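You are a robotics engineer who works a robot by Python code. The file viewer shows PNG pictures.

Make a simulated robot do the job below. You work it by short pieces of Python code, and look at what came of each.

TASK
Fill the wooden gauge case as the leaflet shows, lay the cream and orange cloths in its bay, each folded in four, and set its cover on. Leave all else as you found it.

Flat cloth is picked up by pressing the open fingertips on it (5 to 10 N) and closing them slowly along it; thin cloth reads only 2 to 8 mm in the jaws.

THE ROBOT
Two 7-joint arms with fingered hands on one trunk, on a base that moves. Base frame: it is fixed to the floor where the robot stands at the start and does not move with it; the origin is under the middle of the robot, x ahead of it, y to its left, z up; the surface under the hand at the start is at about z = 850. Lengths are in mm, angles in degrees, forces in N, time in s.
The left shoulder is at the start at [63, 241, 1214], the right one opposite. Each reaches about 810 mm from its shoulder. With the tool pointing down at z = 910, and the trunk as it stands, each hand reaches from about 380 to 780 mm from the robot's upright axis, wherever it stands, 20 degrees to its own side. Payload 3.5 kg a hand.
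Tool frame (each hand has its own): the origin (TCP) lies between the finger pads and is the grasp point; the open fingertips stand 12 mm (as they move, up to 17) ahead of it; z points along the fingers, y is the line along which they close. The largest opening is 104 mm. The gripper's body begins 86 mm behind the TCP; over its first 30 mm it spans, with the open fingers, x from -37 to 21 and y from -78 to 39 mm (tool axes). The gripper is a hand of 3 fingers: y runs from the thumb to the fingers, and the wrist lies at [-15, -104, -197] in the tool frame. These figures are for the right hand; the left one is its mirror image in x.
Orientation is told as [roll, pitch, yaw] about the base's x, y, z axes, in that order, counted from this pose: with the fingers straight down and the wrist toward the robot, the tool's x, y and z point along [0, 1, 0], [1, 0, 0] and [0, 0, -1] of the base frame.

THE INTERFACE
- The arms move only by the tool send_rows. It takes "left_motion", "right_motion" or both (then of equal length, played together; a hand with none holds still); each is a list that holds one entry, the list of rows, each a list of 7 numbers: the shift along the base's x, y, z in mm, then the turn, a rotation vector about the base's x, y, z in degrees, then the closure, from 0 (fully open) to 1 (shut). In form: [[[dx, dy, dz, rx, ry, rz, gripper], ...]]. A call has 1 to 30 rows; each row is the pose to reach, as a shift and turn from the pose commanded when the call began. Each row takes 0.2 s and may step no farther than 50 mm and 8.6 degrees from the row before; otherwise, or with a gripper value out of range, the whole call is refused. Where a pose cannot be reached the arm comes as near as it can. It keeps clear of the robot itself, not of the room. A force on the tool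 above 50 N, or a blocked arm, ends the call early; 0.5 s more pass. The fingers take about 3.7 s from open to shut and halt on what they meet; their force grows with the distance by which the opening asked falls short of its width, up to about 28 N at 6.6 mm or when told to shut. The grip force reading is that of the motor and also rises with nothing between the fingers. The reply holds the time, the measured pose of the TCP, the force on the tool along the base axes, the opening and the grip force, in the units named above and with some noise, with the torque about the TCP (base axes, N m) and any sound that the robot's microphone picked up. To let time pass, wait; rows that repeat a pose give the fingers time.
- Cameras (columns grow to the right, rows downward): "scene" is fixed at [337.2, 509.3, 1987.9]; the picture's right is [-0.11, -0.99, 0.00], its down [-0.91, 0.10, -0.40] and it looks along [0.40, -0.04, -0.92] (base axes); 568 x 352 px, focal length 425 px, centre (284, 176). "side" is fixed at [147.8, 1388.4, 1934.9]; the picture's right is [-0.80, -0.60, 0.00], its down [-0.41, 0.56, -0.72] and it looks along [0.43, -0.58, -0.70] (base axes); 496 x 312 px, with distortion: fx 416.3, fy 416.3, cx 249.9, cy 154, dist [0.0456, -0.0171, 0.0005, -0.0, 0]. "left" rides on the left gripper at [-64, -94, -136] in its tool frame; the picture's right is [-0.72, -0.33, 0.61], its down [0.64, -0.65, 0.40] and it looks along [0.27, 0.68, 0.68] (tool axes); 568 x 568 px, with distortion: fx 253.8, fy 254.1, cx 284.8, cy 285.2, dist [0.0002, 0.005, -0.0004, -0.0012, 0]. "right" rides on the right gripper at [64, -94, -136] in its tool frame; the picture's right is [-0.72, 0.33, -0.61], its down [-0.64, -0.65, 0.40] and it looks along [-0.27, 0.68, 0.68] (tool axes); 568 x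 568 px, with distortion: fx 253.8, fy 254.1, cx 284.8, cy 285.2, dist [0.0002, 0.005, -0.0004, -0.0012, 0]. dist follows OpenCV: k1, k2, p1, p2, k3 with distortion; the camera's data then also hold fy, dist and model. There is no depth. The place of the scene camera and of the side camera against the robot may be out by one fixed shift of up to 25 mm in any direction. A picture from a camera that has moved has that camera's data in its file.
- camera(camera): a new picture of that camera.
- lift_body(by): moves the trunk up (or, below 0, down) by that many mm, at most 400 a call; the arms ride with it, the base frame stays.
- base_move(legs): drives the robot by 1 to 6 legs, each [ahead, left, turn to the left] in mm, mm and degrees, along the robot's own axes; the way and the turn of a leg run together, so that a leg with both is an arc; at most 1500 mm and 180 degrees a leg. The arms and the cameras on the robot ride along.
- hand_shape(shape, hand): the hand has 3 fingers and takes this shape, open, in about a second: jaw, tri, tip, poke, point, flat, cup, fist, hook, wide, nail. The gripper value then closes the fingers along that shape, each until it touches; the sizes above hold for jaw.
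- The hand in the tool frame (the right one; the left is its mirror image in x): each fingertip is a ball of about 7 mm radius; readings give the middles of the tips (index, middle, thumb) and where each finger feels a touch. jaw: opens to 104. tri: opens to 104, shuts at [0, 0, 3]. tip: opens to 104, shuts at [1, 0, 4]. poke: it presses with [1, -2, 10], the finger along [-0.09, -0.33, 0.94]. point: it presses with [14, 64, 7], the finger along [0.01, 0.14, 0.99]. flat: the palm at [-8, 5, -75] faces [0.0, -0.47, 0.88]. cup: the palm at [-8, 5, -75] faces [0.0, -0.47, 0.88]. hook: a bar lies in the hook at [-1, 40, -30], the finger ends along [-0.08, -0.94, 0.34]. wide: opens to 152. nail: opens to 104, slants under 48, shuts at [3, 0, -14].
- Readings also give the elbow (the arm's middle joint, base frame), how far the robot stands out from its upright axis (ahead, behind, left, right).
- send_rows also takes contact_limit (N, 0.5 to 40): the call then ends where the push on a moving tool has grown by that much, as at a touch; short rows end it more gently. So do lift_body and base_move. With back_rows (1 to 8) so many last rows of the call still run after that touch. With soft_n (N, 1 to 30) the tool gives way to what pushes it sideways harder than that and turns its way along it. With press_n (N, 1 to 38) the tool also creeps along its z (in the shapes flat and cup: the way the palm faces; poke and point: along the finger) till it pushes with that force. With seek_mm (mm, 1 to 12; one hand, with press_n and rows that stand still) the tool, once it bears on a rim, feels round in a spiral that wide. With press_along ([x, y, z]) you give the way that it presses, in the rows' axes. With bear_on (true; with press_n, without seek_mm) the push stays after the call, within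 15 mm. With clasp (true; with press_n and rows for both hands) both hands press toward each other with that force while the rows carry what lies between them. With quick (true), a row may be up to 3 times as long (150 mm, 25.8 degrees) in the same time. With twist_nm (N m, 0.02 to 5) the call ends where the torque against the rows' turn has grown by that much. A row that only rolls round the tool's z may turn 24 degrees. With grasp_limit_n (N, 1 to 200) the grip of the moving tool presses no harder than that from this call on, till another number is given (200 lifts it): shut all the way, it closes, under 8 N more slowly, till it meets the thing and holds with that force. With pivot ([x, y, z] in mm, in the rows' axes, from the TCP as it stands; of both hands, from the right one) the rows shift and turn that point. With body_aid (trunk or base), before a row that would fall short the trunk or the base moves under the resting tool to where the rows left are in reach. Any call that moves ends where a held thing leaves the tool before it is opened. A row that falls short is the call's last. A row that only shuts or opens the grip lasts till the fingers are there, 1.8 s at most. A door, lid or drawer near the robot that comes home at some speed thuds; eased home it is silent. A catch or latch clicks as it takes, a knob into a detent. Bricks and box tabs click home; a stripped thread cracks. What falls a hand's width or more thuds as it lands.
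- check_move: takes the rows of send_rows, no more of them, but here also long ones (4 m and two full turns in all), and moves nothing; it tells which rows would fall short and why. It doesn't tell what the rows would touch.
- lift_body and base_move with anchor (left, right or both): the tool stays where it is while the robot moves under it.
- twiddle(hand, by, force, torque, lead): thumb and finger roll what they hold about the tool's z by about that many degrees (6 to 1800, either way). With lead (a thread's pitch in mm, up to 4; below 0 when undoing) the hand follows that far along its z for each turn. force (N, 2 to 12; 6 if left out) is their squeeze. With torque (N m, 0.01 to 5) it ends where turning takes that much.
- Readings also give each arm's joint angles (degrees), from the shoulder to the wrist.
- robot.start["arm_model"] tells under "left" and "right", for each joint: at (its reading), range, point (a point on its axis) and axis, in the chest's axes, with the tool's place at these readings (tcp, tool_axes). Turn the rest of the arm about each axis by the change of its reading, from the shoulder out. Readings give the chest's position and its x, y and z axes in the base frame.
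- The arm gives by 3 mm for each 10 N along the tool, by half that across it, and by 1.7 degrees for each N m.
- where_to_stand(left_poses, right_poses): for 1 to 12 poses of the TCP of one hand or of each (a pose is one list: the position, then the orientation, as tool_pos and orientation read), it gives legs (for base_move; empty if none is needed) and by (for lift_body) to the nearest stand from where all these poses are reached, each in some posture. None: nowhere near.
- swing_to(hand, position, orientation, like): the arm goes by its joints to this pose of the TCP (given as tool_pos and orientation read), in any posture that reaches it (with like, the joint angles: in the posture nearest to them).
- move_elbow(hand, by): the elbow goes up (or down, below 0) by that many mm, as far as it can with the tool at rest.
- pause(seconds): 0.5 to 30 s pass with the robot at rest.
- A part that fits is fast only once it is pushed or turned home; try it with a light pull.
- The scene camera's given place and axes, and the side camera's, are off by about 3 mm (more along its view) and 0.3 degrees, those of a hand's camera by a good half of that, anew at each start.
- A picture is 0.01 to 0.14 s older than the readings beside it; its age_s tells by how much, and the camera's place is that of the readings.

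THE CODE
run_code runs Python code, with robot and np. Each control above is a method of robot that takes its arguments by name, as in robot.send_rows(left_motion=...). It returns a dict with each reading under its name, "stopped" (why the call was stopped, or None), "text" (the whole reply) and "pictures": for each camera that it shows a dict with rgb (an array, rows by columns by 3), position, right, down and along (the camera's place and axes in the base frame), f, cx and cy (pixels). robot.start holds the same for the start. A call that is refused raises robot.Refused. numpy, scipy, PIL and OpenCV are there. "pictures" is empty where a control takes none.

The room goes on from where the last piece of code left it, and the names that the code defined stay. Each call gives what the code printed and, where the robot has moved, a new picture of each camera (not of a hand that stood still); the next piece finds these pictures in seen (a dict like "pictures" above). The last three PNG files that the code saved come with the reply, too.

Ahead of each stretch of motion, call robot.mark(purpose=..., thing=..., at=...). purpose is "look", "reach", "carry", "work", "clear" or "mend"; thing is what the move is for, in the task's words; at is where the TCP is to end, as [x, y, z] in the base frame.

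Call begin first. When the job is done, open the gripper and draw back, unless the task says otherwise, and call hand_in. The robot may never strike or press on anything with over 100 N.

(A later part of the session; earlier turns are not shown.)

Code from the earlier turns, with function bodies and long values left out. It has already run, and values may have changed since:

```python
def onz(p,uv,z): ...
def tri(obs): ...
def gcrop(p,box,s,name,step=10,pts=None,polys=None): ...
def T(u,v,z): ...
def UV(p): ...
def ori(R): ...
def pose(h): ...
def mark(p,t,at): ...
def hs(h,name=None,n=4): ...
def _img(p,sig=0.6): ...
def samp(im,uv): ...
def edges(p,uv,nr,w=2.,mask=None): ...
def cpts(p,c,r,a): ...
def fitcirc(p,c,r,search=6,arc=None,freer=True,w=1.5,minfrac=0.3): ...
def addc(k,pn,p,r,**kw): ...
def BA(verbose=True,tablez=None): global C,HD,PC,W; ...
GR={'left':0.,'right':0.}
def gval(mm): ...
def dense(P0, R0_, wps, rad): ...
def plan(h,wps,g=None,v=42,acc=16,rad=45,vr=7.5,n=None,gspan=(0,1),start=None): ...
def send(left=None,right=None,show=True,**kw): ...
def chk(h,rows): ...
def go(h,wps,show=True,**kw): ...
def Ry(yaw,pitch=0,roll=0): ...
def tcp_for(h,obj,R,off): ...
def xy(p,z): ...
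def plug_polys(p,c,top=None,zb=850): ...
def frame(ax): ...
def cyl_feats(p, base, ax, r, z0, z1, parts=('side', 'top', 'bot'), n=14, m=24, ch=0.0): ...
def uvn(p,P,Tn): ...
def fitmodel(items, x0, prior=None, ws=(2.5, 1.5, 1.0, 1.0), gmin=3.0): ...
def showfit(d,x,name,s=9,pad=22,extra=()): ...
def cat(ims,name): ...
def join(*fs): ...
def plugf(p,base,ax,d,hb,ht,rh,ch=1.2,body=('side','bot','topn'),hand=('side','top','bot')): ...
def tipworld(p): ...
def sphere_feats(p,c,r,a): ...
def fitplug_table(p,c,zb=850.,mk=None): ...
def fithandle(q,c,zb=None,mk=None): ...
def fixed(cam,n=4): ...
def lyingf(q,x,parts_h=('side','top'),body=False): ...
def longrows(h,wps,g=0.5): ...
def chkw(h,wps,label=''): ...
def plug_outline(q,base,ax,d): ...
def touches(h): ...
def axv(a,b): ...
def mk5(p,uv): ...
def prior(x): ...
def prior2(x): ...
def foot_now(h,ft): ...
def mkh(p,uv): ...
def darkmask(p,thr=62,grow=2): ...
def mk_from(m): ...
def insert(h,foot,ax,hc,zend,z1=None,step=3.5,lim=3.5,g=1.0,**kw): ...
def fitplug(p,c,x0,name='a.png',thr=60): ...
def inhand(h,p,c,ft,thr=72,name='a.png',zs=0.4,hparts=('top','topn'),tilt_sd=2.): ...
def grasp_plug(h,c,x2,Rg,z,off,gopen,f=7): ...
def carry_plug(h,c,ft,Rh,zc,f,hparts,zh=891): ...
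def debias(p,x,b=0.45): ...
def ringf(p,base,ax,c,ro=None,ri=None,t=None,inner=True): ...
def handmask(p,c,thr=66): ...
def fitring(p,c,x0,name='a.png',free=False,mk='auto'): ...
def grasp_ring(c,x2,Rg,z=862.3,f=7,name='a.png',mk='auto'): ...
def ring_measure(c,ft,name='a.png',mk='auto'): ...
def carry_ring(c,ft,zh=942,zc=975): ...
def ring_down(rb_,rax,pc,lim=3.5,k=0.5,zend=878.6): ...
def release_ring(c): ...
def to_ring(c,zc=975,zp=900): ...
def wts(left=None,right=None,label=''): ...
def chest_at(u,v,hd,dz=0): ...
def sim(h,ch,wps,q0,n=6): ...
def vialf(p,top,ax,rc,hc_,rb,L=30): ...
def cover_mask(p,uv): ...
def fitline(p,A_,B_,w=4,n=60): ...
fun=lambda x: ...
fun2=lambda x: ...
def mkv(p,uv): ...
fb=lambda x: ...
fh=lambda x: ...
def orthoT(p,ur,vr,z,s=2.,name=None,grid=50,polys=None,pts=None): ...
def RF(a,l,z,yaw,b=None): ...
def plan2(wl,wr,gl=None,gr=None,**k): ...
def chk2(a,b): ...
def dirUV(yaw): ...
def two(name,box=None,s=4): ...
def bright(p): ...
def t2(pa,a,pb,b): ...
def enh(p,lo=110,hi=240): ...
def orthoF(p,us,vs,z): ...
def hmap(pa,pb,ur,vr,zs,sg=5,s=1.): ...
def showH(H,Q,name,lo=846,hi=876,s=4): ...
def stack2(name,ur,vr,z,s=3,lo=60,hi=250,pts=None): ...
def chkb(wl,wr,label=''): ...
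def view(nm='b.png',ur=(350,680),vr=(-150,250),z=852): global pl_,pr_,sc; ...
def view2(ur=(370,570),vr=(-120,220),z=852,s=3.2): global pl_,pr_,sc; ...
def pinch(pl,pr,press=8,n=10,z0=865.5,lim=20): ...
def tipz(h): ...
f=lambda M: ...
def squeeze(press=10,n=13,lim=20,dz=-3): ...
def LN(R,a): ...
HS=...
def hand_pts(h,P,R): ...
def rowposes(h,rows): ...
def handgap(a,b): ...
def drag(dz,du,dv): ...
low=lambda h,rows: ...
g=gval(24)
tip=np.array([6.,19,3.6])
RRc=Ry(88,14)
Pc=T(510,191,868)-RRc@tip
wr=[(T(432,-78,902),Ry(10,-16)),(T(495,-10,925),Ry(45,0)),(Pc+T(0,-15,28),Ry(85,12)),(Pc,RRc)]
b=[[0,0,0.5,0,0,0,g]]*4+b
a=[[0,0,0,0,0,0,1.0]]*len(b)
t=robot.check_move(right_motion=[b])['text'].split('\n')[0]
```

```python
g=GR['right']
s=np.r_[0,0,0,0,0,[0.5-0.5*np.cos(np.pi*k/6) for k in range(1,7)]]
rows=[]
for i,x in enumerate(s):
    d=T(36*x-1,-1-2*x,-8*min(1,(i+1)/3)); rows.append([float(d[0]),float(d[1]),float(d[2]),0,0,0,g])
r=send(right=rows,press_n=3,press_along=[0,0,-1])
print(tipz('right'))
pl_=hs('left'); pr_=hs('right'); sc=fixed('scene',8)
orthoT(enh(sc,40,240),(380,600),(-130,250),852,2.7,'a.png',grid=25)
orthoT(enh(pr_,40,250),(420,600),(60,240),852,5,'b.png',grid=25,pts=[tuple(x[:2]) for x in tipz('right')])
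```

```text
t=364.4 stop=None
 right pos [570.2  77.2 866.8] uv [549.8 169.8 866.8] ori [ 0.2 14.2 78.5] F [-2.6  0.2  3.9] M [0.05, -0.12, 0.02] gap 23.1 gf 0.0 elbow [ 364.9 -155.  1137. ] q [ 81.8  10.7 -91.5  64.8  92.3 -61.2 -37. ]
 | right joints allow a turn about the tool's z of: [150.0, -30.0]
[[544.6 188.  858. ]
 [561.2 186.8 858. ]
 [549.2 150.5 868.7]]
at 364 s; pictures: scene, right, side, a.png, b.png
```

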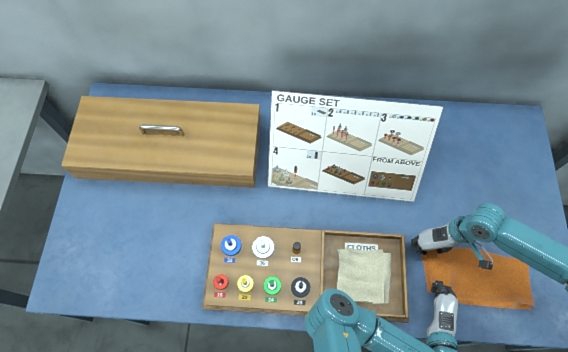

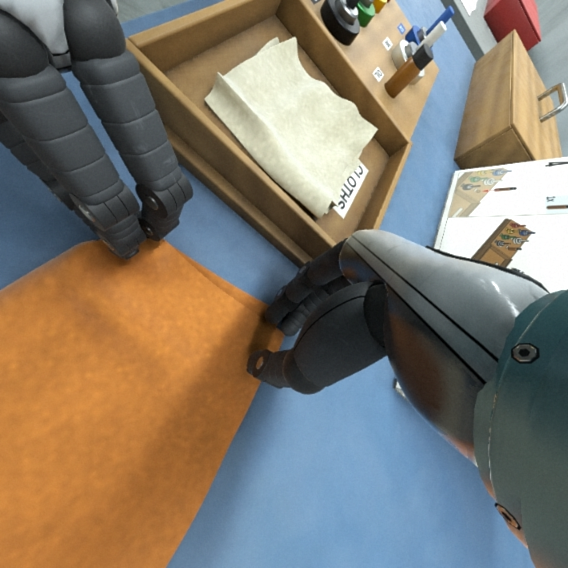

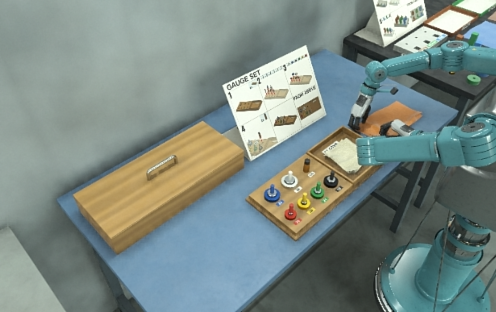

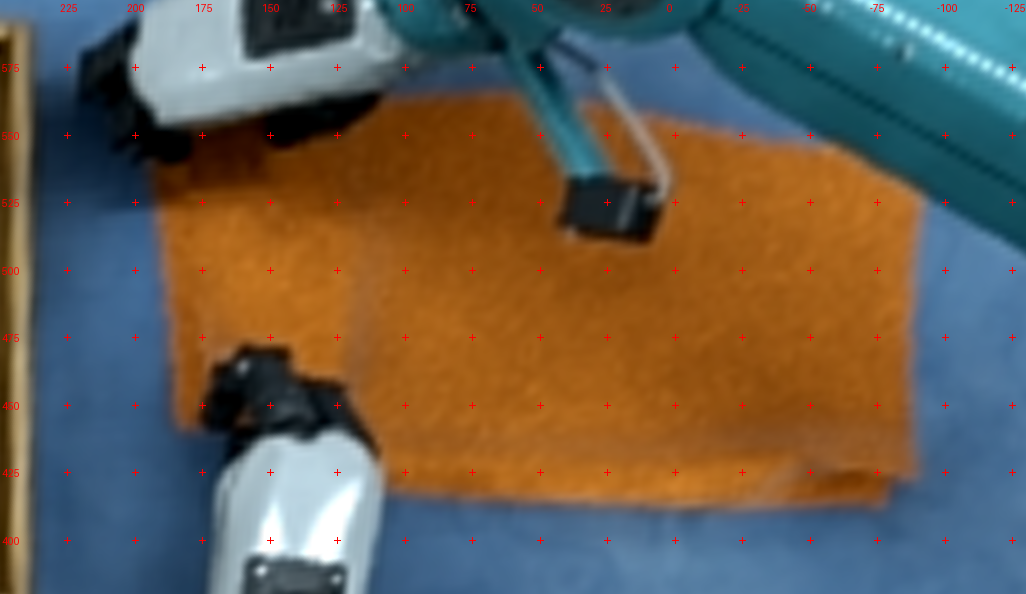

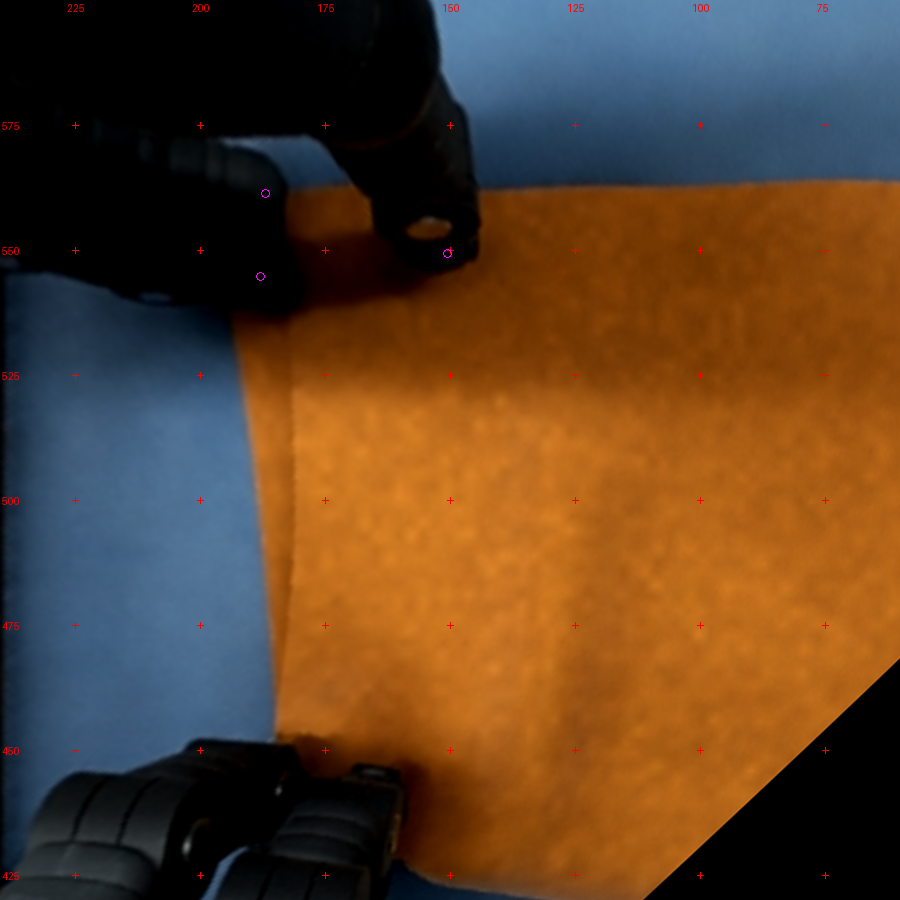

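```python
mark('reach','orange cloth, middle of the strip',T(436,49,862))
g=gval(24)
r=send(left=[[0,0,0.5,0,0,0,g]]*4,show=False)
RL=Ry(-90,-0.7); RR=Ry(90,-1.0)
pR=UV(pose('right')[0])
wl=[(T(431,166,903),Ry(-12,-20)),(T(430,110,915),Ry(-60,-5)),(T(436,52,892),RL)]
wr=[(T(pR[0],pR[1],900),None),(T(545,85,908),Ry(90,3)),(T(532,49,890),RR)]
a,b=plan2(wl,wr,gl=gval(56),gr=gval(56),v=30,acc=10,rad=20,gspan=(0.25,0.75))
t=robot.check_move(left_motion=[a],right_motion=[b])['text'].split('\n')[0]; print(t,handgap(a,b))
if 'every row' in t and handgap(a,b).min()>12:
    r=send(left=a,right=b)
    print(tipz('left'),tipz('right'))
    view2((390,590))
    orthoT(enh(sc,40,240),(380,600),(-130,250),853,3,'a.png',grid=25)
```

```text
every row is in reach [59. 54. 46. 42. 45. 49. 52. 54. 56. 52. 47. 42. 37. 35. 33. 33.]
t=369.8 stop=None
 left pos [438.8 -20.7 892. ] uv [436.2  51.6 892. ] ori [  0.1  -0.8 -99.5] F [0.4 0.9 0.8] M [-0.03, 0.03, 0.01] gap 55.8 gf 0.1 elbow [ 457.  342. 1192.] q [  94.2    4.5 -111.5   87.7   95.4  -30.8  -11.1]
 right pos [532.8 -38.6 888.1] uv [531.9  49.4 888.1] ori [-0.2 -0.7 80.7] F [-0.1  1.   0.3] M [-0.16, 0.02, 0.02] gap 54.4 gf 0.1 elbow [ 290. -283. 1127.] q [ 75.4  38.7 -81.9  83.6 104.7 -58.1 -56. ]
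 | left joints allow a turn about the tool's z of: [70.0, 0.0] ; right joints allow a turn about the tool's z of: [80.0, -120.0]
[[430.1  16.8 888.6]
 [447.5  16.5 888. ]
 [436.6  87.5 888.3]] [[525.4  84.5 884.2]
 [542.9  84.6 884.8]
 [533.2  13.4 883.9]]
at 370 s; pictures: scene, right, left, side, c.png, a.png
```

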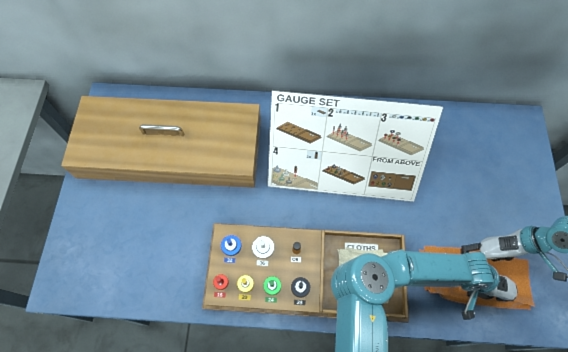

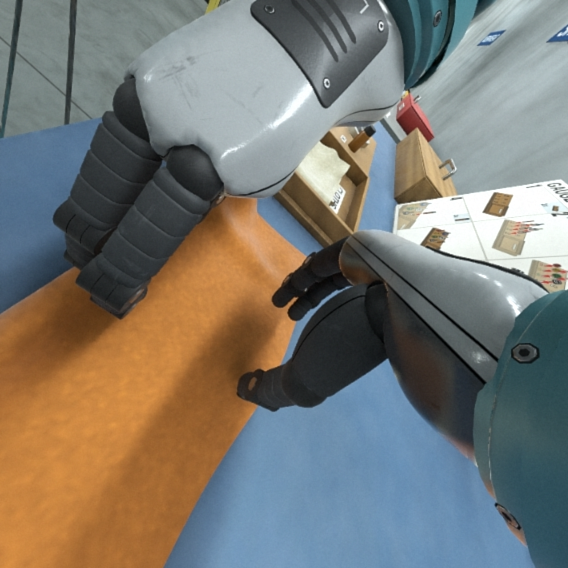

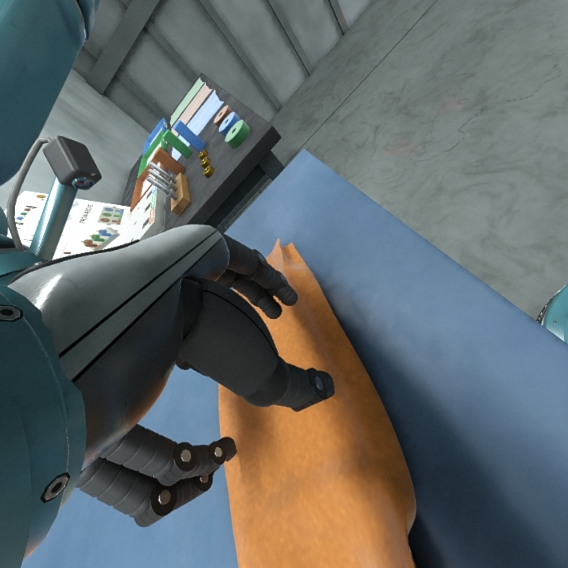

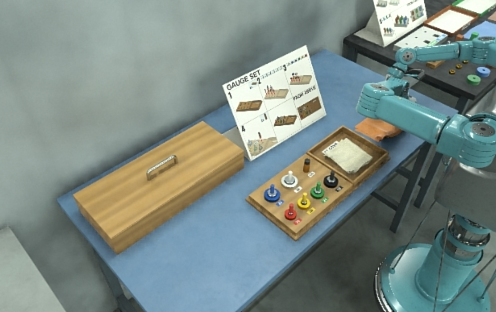

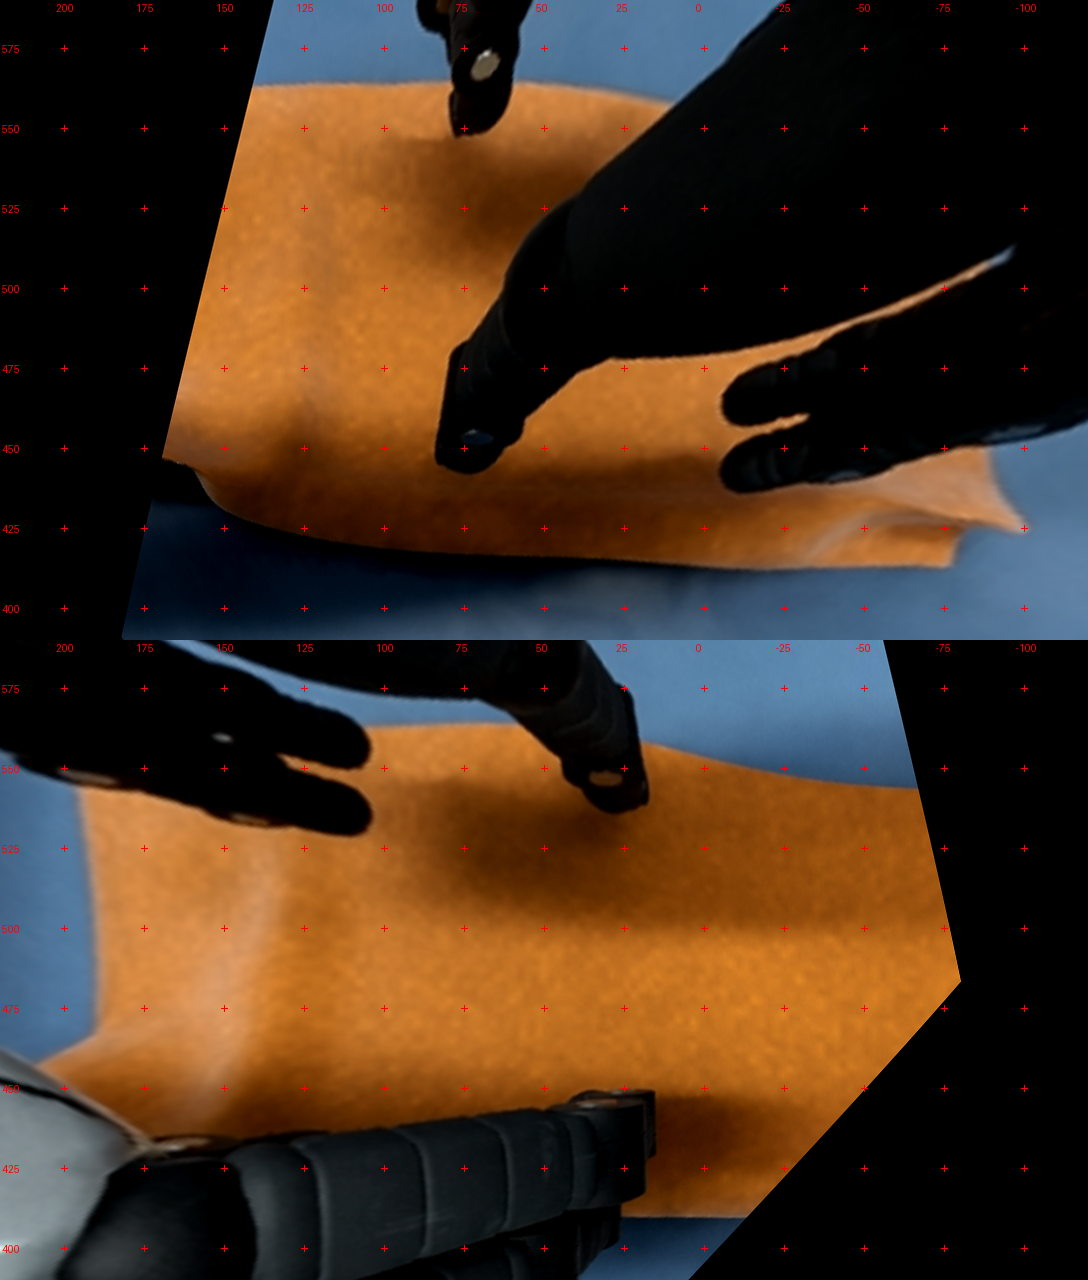

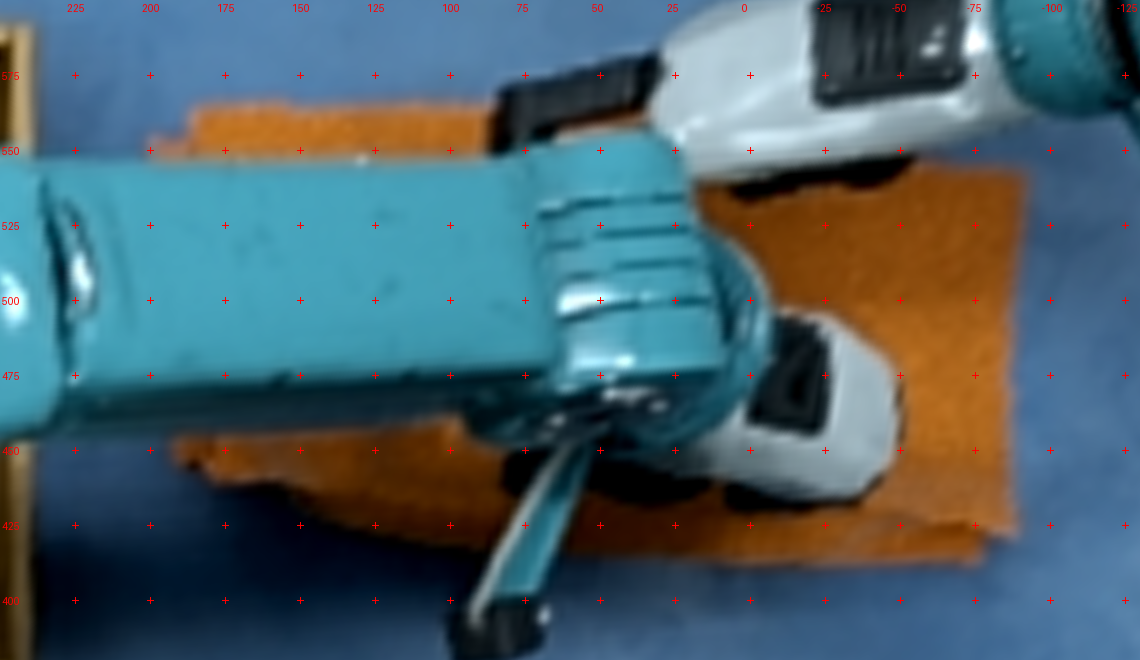

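```python
a,b=plan2([(T(436,52.5,866),None)],[(T(533,50,866),None)],v=10,acc=6,rad=4)
r=send(left=a,right=b,show=False)
r=squeeze()
view2((390,590))
orthoT(enh(sc,40,240),(380,600),(-130,250),853,3,'a.png',grid=25)
```

```text
t=378.7 stop=None
 left pos [438.3 -20.3 861.4] uv [435.7  51.9 861.4] ori [  0.2  -1.1 -99.3] F [0.9 0.4 8.7] M [-0.03, 0.05, 0.01] gap 8.5 gf 20.1 elbow [ 454.  340. 1168.] q [  89.9    3.9 -112.4   84.8   93.   -29.1  -12.5]
 right pos [533.6 -36.1 860.9] uv [532.3  52.  860.9] ori [-0.4 -1.5 80.8] F [-1.7  0.7 11.6] M [0.08, 0.04, 0.0] gap 7.1 gf 19.5 elbow [ 289. -276. 1110.] q [ 71.7  37.1 -81.   80.2 104.4 -56.4 -59.8]
 | left_mean force: [0.4, 0.02, 9.82] ; right_mean force: [-0.62, 0.83, 9.86] ; left joints allow a turn about the tool's z of: [60.0, 0.0] ; right joints allow a turn about the tool's z of: [80.0, -110.0]
[[-7.4, 9.3, 2.7], [10.3, 9.7, 3.0], [-0.3, -4.7, 1.1]] [[5.1, 8.2, 2.7], [-10.3, 6.3, 2.0], [-0.3, -4.0, 0.0]]
at 379 s; pictures: scene, right, left, side, c.png, a.png
```

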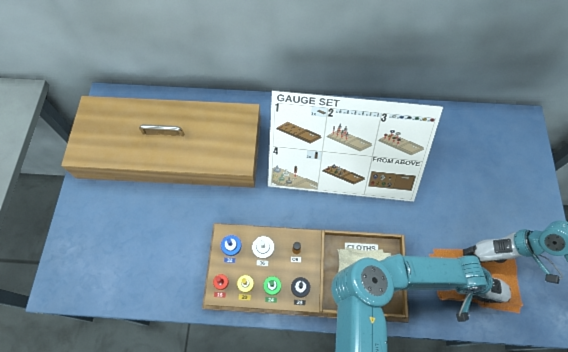

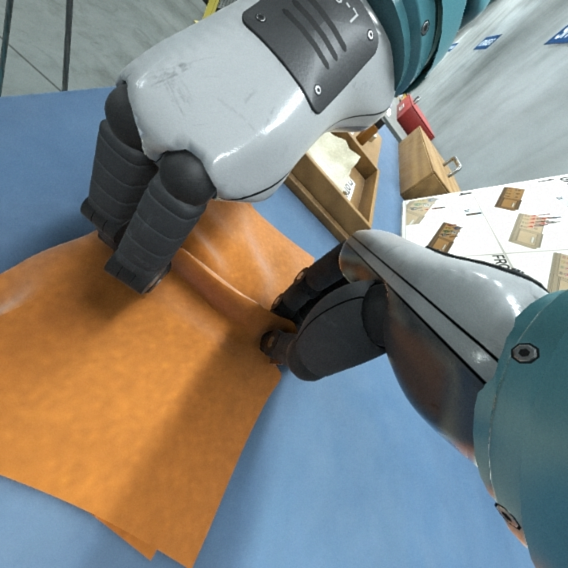

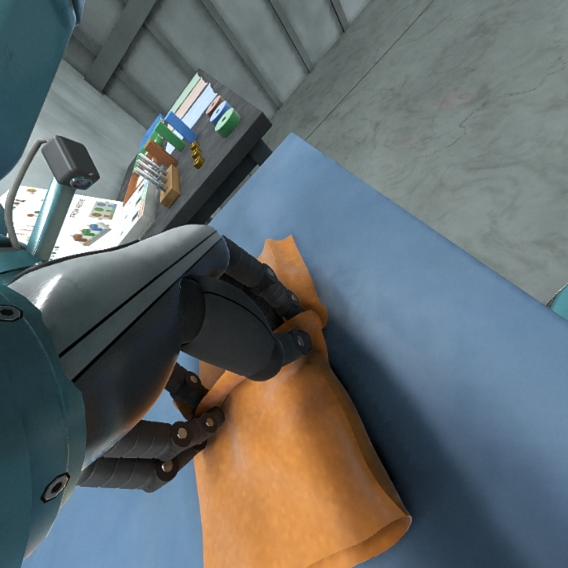

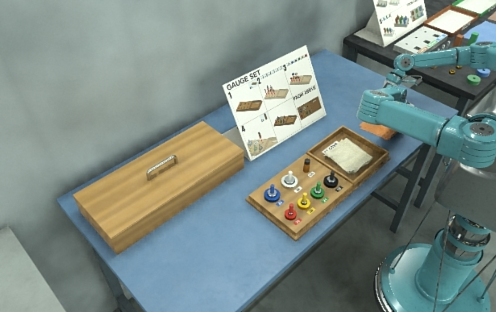

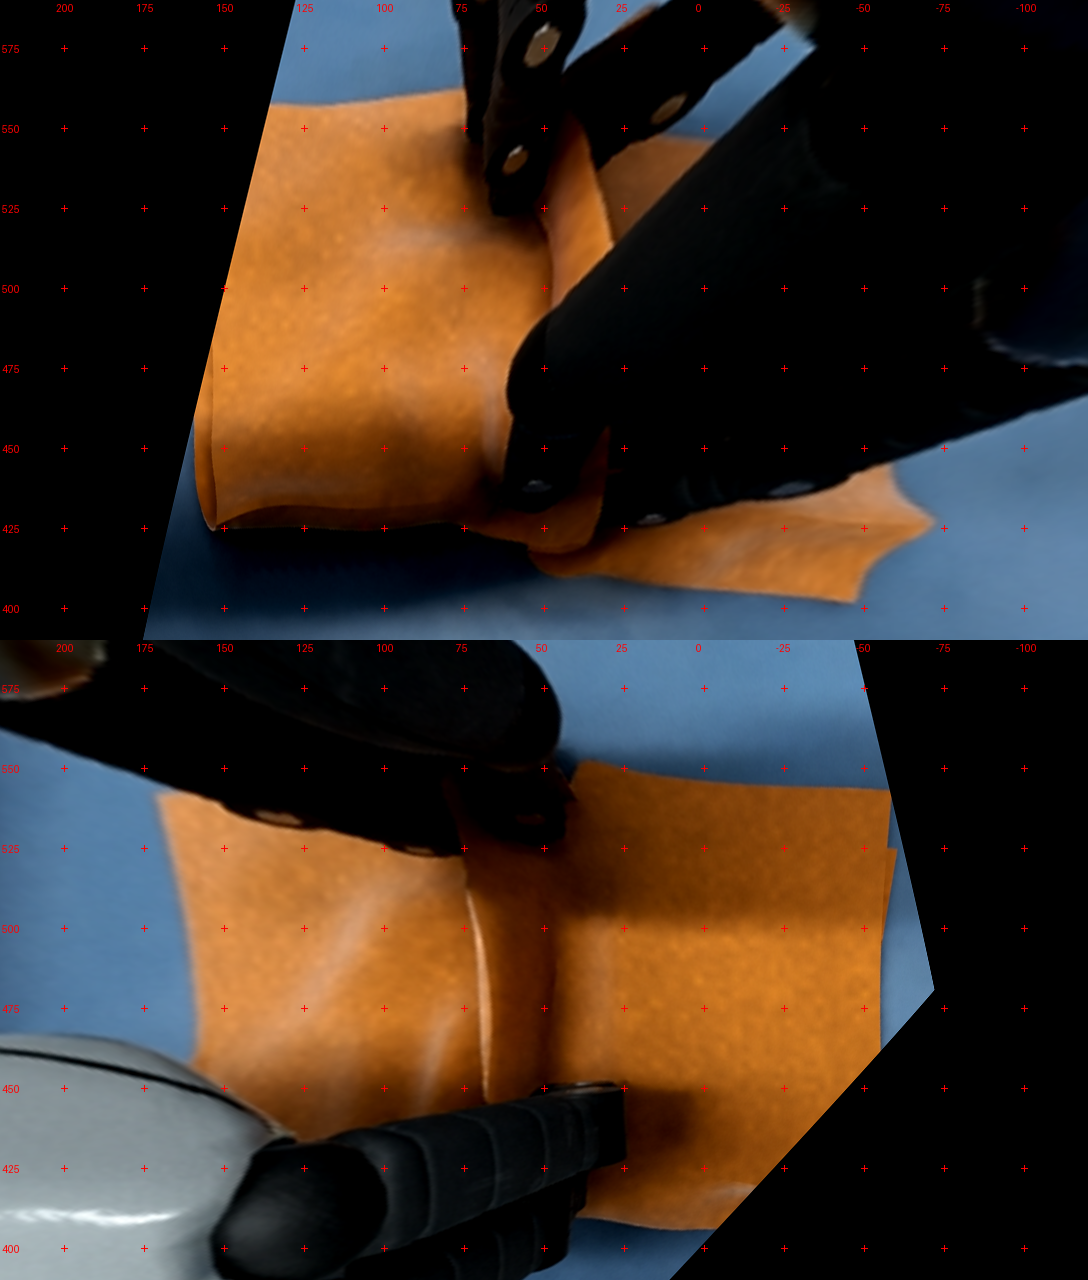

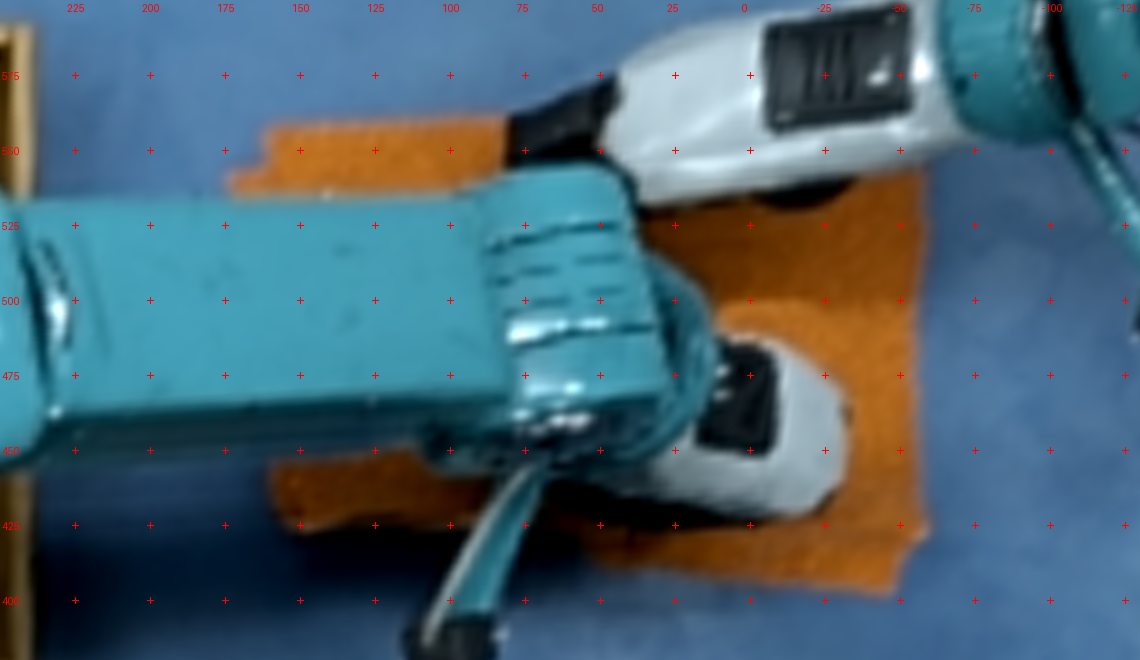

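```python
mark('carry','orange cloth, folded in four',T(430,312,895))
wl=[(T(435,52,940),None),(T(431,90,1040),LN(Ry(-90,-1),15))]
wr=[(T(532,52,940),None),(T(528,90,1040),LN(Ry(90,-1),15))]
a,b=plan2(wl,wr,gl=1,gr=1,v=22,acc=7,rad=40)
t=robot.check_move(left_motion=[a],right_motion=[b])['text'].split('\n')[0]; print(t,handgap(a,b))
if 'every row' in t:
    r=send(left=a,right=b)
    pl_=hs('left'); pr_=hs('right'); sc=fixed('scene'); sd=fixed('side')
    cat([gcrop(enh(pl_,30,220),(170,290,420,480),3.5,None,10),gcrop(enh(pr_,30,220),(40,230,300,440),3.5,None,10)],'b.png')
    cat([gcrop(sd,(330,50,450,170),6,None,10),gcrop(sc,(420,220,548,330),6,None,10)],'a.png')
```

```text
every row is in reach [33. 34. 34. 34. 34. 34. 34. 34. 34. 34. 34. 34.]
t=381.7 stop=None
 left pos [ 440.3   19.1 1035.6] uv [ 431.2   91.1 1035.6] ori [ -0.3  14.2 -99.4] F [-0.5 -0.5  0.1] M [0.11, -0.12, 0.0] gap 7.5 gf 19.8 elbow [ 448.  344. 1295.] q [ 113.2    4.9 -102.1   91.1  110.1  -56.9   -8.5]
 right pos [ 535.9    0.4 1033.2] uv [ 528.6   88.4 1033.2] ori [  0.2 -15.4  80.6] F [-0.4  0.3 -0.6] M [0.0, -0.03, -0.08] gap 5.4 gf 20.2 elbow [ 289.  -294.9 1159. ] q [ 81.   41.3 -70.5  90.1 116.8 -62.1 -50.9]
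 | left joints allow a turn about the tool's z of: [70.0, -120.0] ; right joints allow a turn about the tool's z of: [80.0, -130.0]
at 382 s; pictures: scene, right, left, side, b.png, a.png
```

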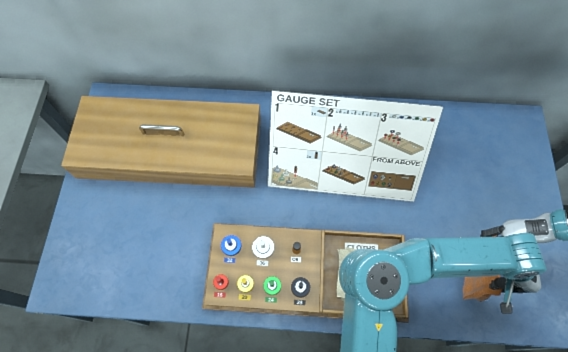

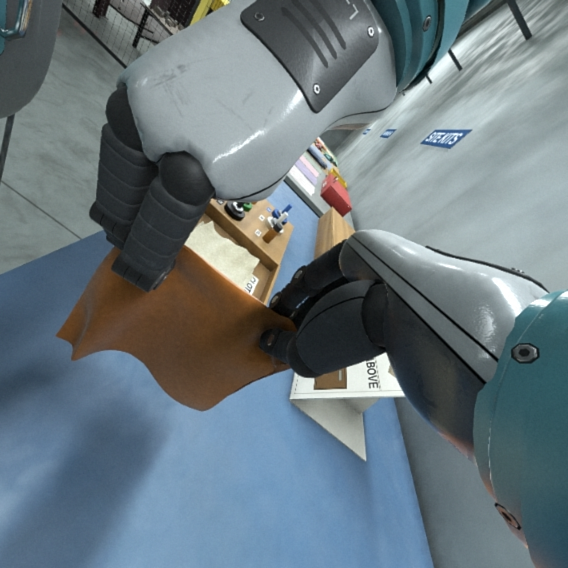

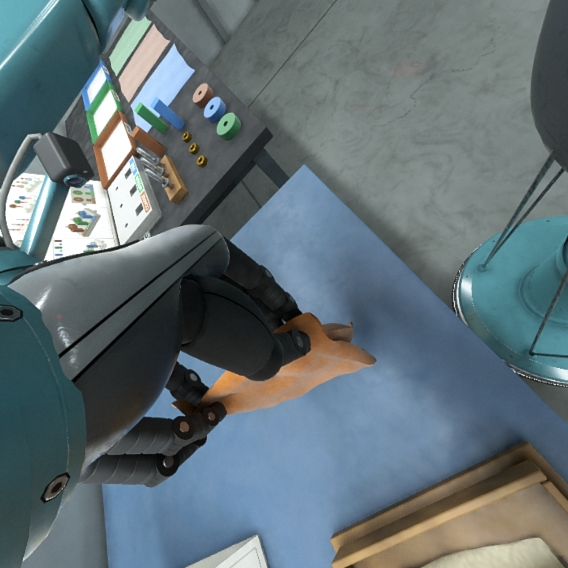

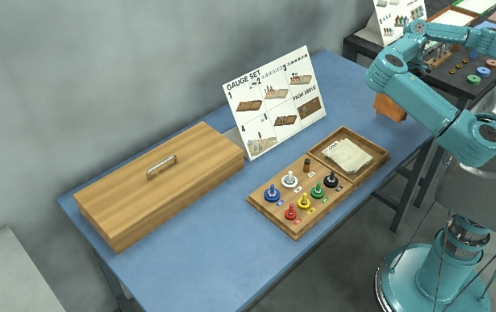

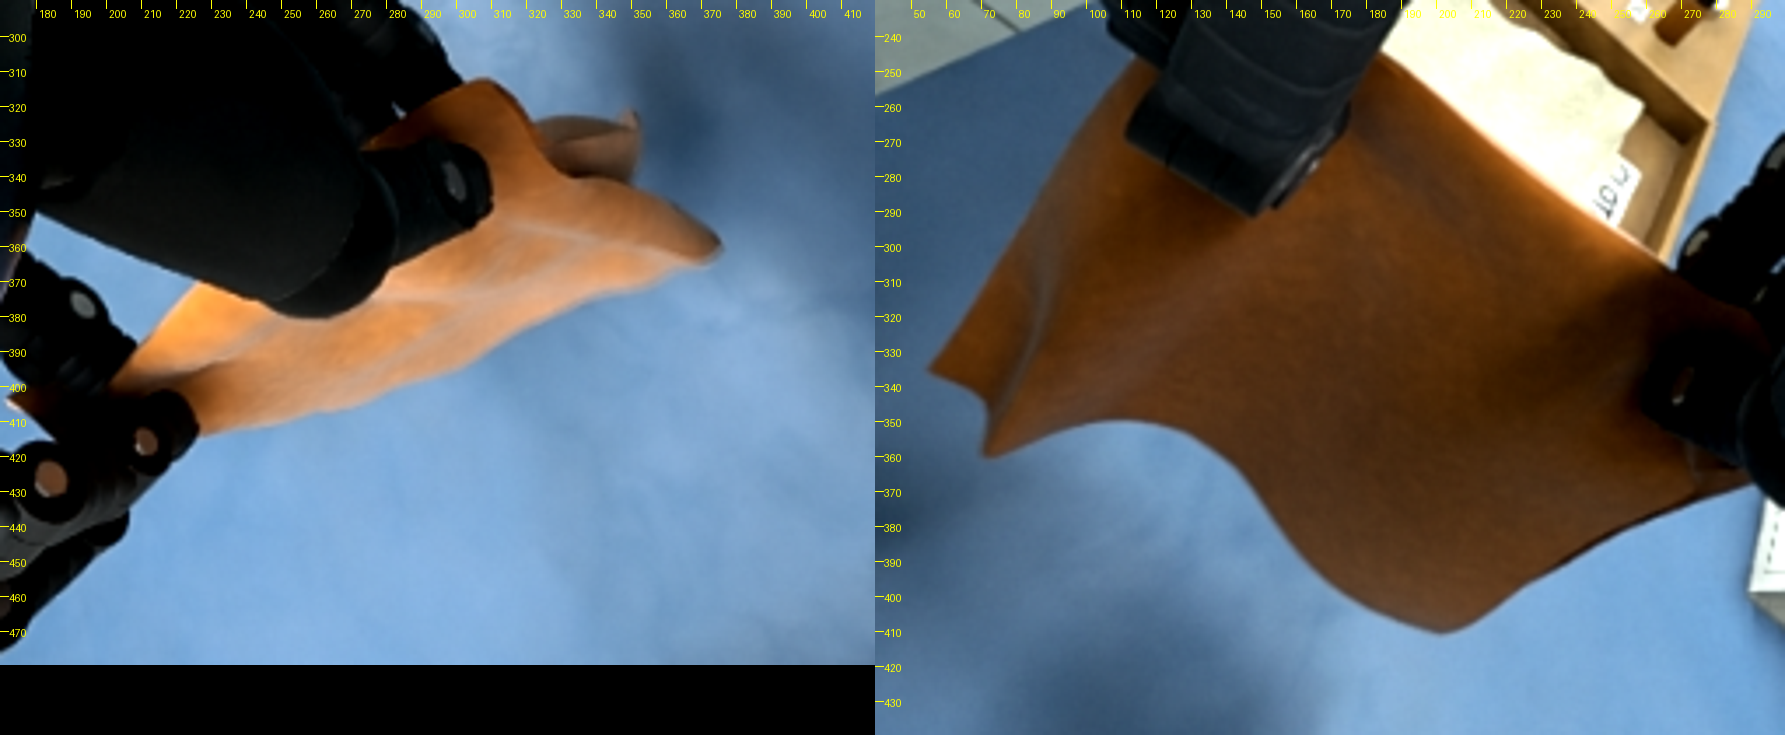

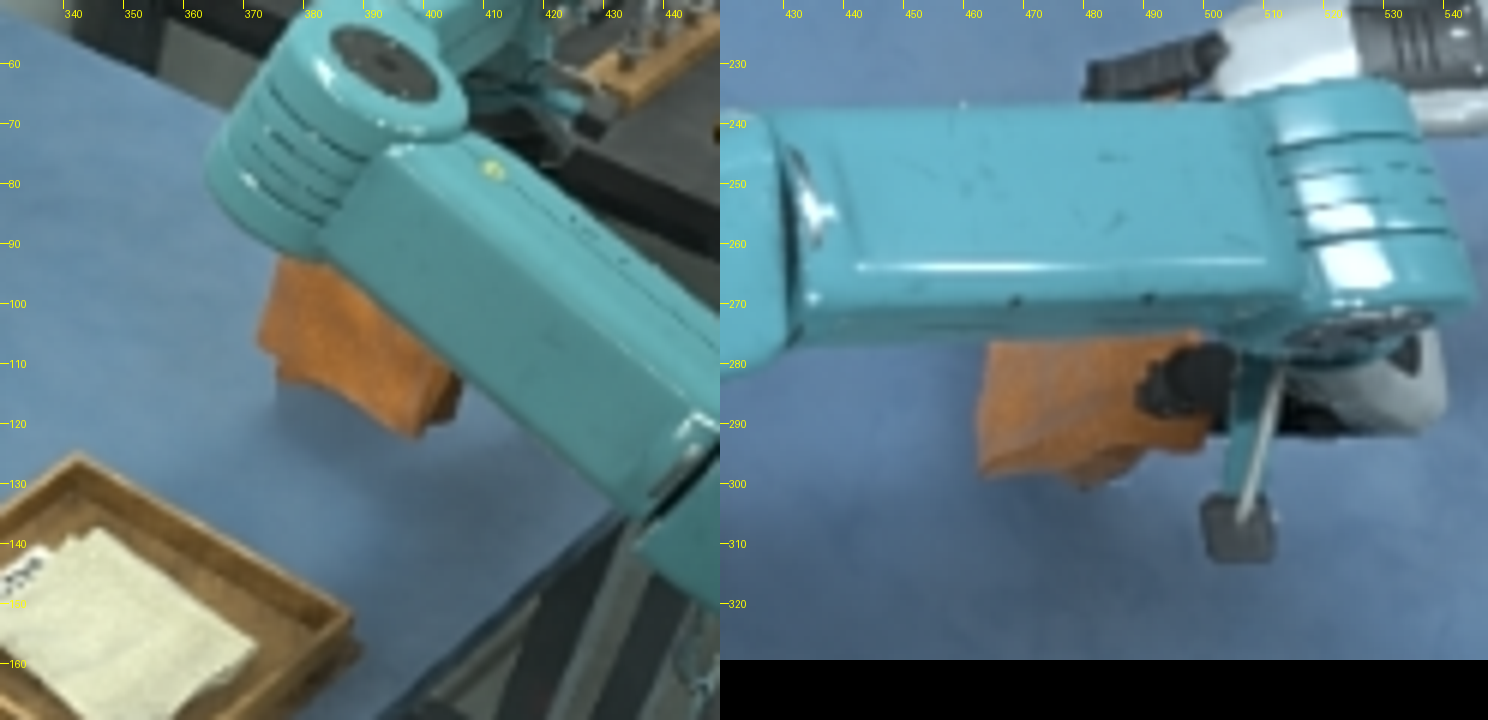

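```python
for nm,o in (('trail near',[(pl_,(374,363)),(sc,(462.5,298)),(sd,(398.5,122))]),('lead near',[(pl_,(350,322)),(pr_,(72,360))]),('lead near2',[(pl_,(352,336)),(pr_,(55,335))])):
    X,e=tri(o); print(nm,UV(X),e)
print('R',[np.round(UV(onz(pr_,px,912))) for px in [(55,335),(72,360),(110,349),(140,362),(170,398),(202,410)]])
print('L',[np.round(UV(onz(pl_,px,912))) for px in [(374,363),(340,374),(300,394),(260,408),(228,414)]])
print('S',[np.round(UV(onz(sd,px,912))) for px in [(372,107),(375.5,112.5),(383,113),(398,122)]])
# cream heights from the fixed cameras and the right hand camera
cat([gcrop(sd,(312,128,382,182),12,None,5),gcrop(enh(pr_,60,255),(180,195,290,305),6,None,10)],'a.png')
```

```text
trail near [419.1 123.6 926.8] [array([ 0.6, -0.2]), array([ 0.1, -0.2]), array([-0., -0.])]
lead near [426.6  72.6 897.1] [array([-3.2,  5.1]), array([-10.9,  -1.8])]
lead near2 [418.9  83.1 908.3] [array([ 2.8, -6.3]), array([12.6,  1.3])]
R [array([413.,  77., 912.]), array([435.,  68., 912.]), array([448.,  90., 912.]), array([474.,  95., 912.]), array([513.,  82., 912.]), array([545.,  88., 912.])]
L [array([423., 122., 912.]), array([459., 112., 912.]), array([513., 105., 912.]), array([570.,  91., 912.]), array([620.,  73., 912.])]
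S [array([552.,  98., 912.]), array([522., 119., 912.]), array([499., 100., 912.]), array([428., 107., 912.])]
at 382 s; pictures: a.png
```

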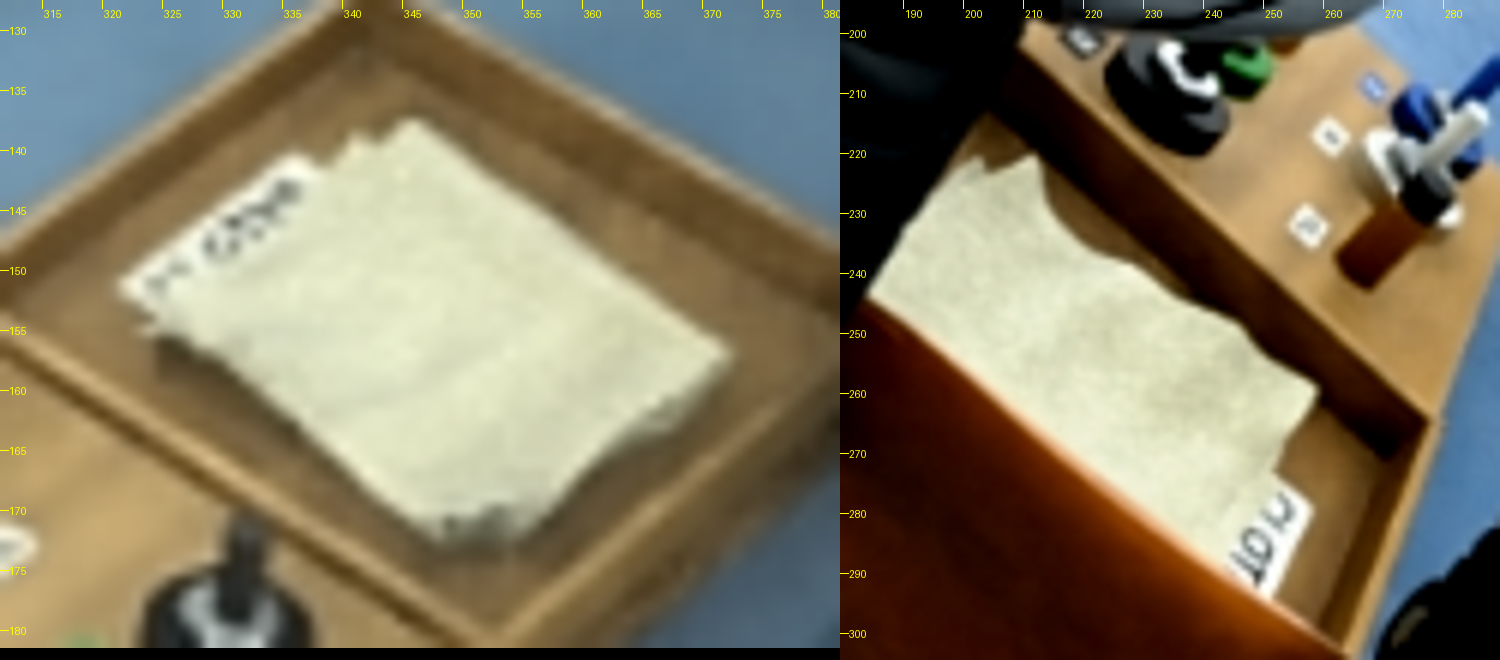

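```python
for ln in (27,24,20,15):
    RL=LN(Ry(-90,-1),ln); RR=LN(Ry(90,-1),ln)
    wl=[(T(430,360,1042),RL),(T(429,448,1026),RL)]
    wr=[(T(527,358,1042),RR),(T(526,446,1026),RR)]
    a,b=plan2(wl,wr,gl=1,gr=1,v=28,acc=6,rad=60)
    t=robot.check_move(left_motion=[a],right_motion=[b])['text'].split('\n')[0]; print(ln,t[:200],handgap(a,b).min())
    if 'every row' in t: break
chkb([(T(429,448,1026),RL),(T(429,446,1000),RL),(T(429,313,897),LN(Ry(-90,-1),20))],[(T(526,446,1026),RR),(T(526,444,1000),RR),(T(526,311,897),LN(Ry(90,-1),20))])
```

```text
27 every row is in reach 34.0
 -> every row is in reach | left fingertips at the last pose, as now bent (base frame): [[469.0, 231.0, 891.0], [485.0, 229.0, 891.0], [476.0, 243.0, 897.0]] | right fingertips at the last pose, as now bent (base frame): [[564.0, 231.0, 897.0], [582.0, 225.0, 897.0], [569.0, 218.0, 895.0]]
at 382 s; pictures: scene, side
```

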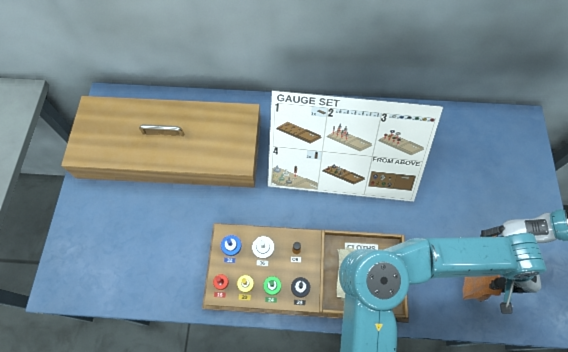

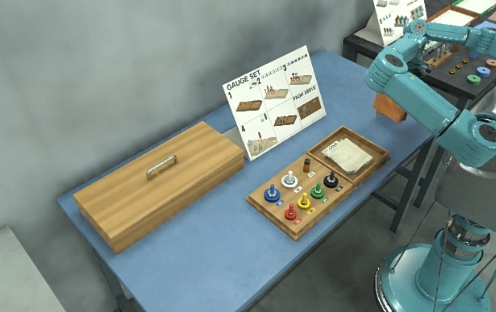

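```python
r=send(left=a,right=b)
pl_=hs('left'); pr_=hs('right'); sc=fixed('scene'); sd=fixed('side')
cat([gcrop(enh(pl_,30,220),(170,290,420,480),3.5,None,10),gcrop(enh(pr_,30,220),(20,230,300,460),3.2,None,10)],'b.png')
cat([gcrop(sd,(270,90,400,220),6,None,10),gcrop(sc,(290,215,420,345),6,None,10)],'a.png')
```

```text
t=386.2 stop=None
 left pos [ 496.8  371.8 1025.9] uv [ 429.   448.3 1025.9] ori [ -0.1  26.2 -99.8] F [ 0.  -1.8  0.6] M [0.29, -0.05, -0.05] gap 7.5 gf 20.1 elbow [ 363.  611. 1274.] q [ 119.9   59.7 -111.5  116.4  106.4  -75.2  -37.7]
 right pos [ 591.9  353.  1025.9] uv [ 525.9  445.4 1025.9] ori [  0.2 -27.9  80.4] F [-0.5  0.1 -0.1] M [-0.05, -0.01, -0.12] gap 5.4 gf 19.8 elbow [ 375.  -26. 1160.] q [ 84.9 -14.2 -81.8  45.5 122.  -38.8 -54.9]
 | left joints allow a turn about the tool's z of: [80.0, -180.0] ; right joints allow a turn about the tool's z of: [10.0, -10.0]
at 386 s; pictures: scene, right, left, side, b.png, a.png
```

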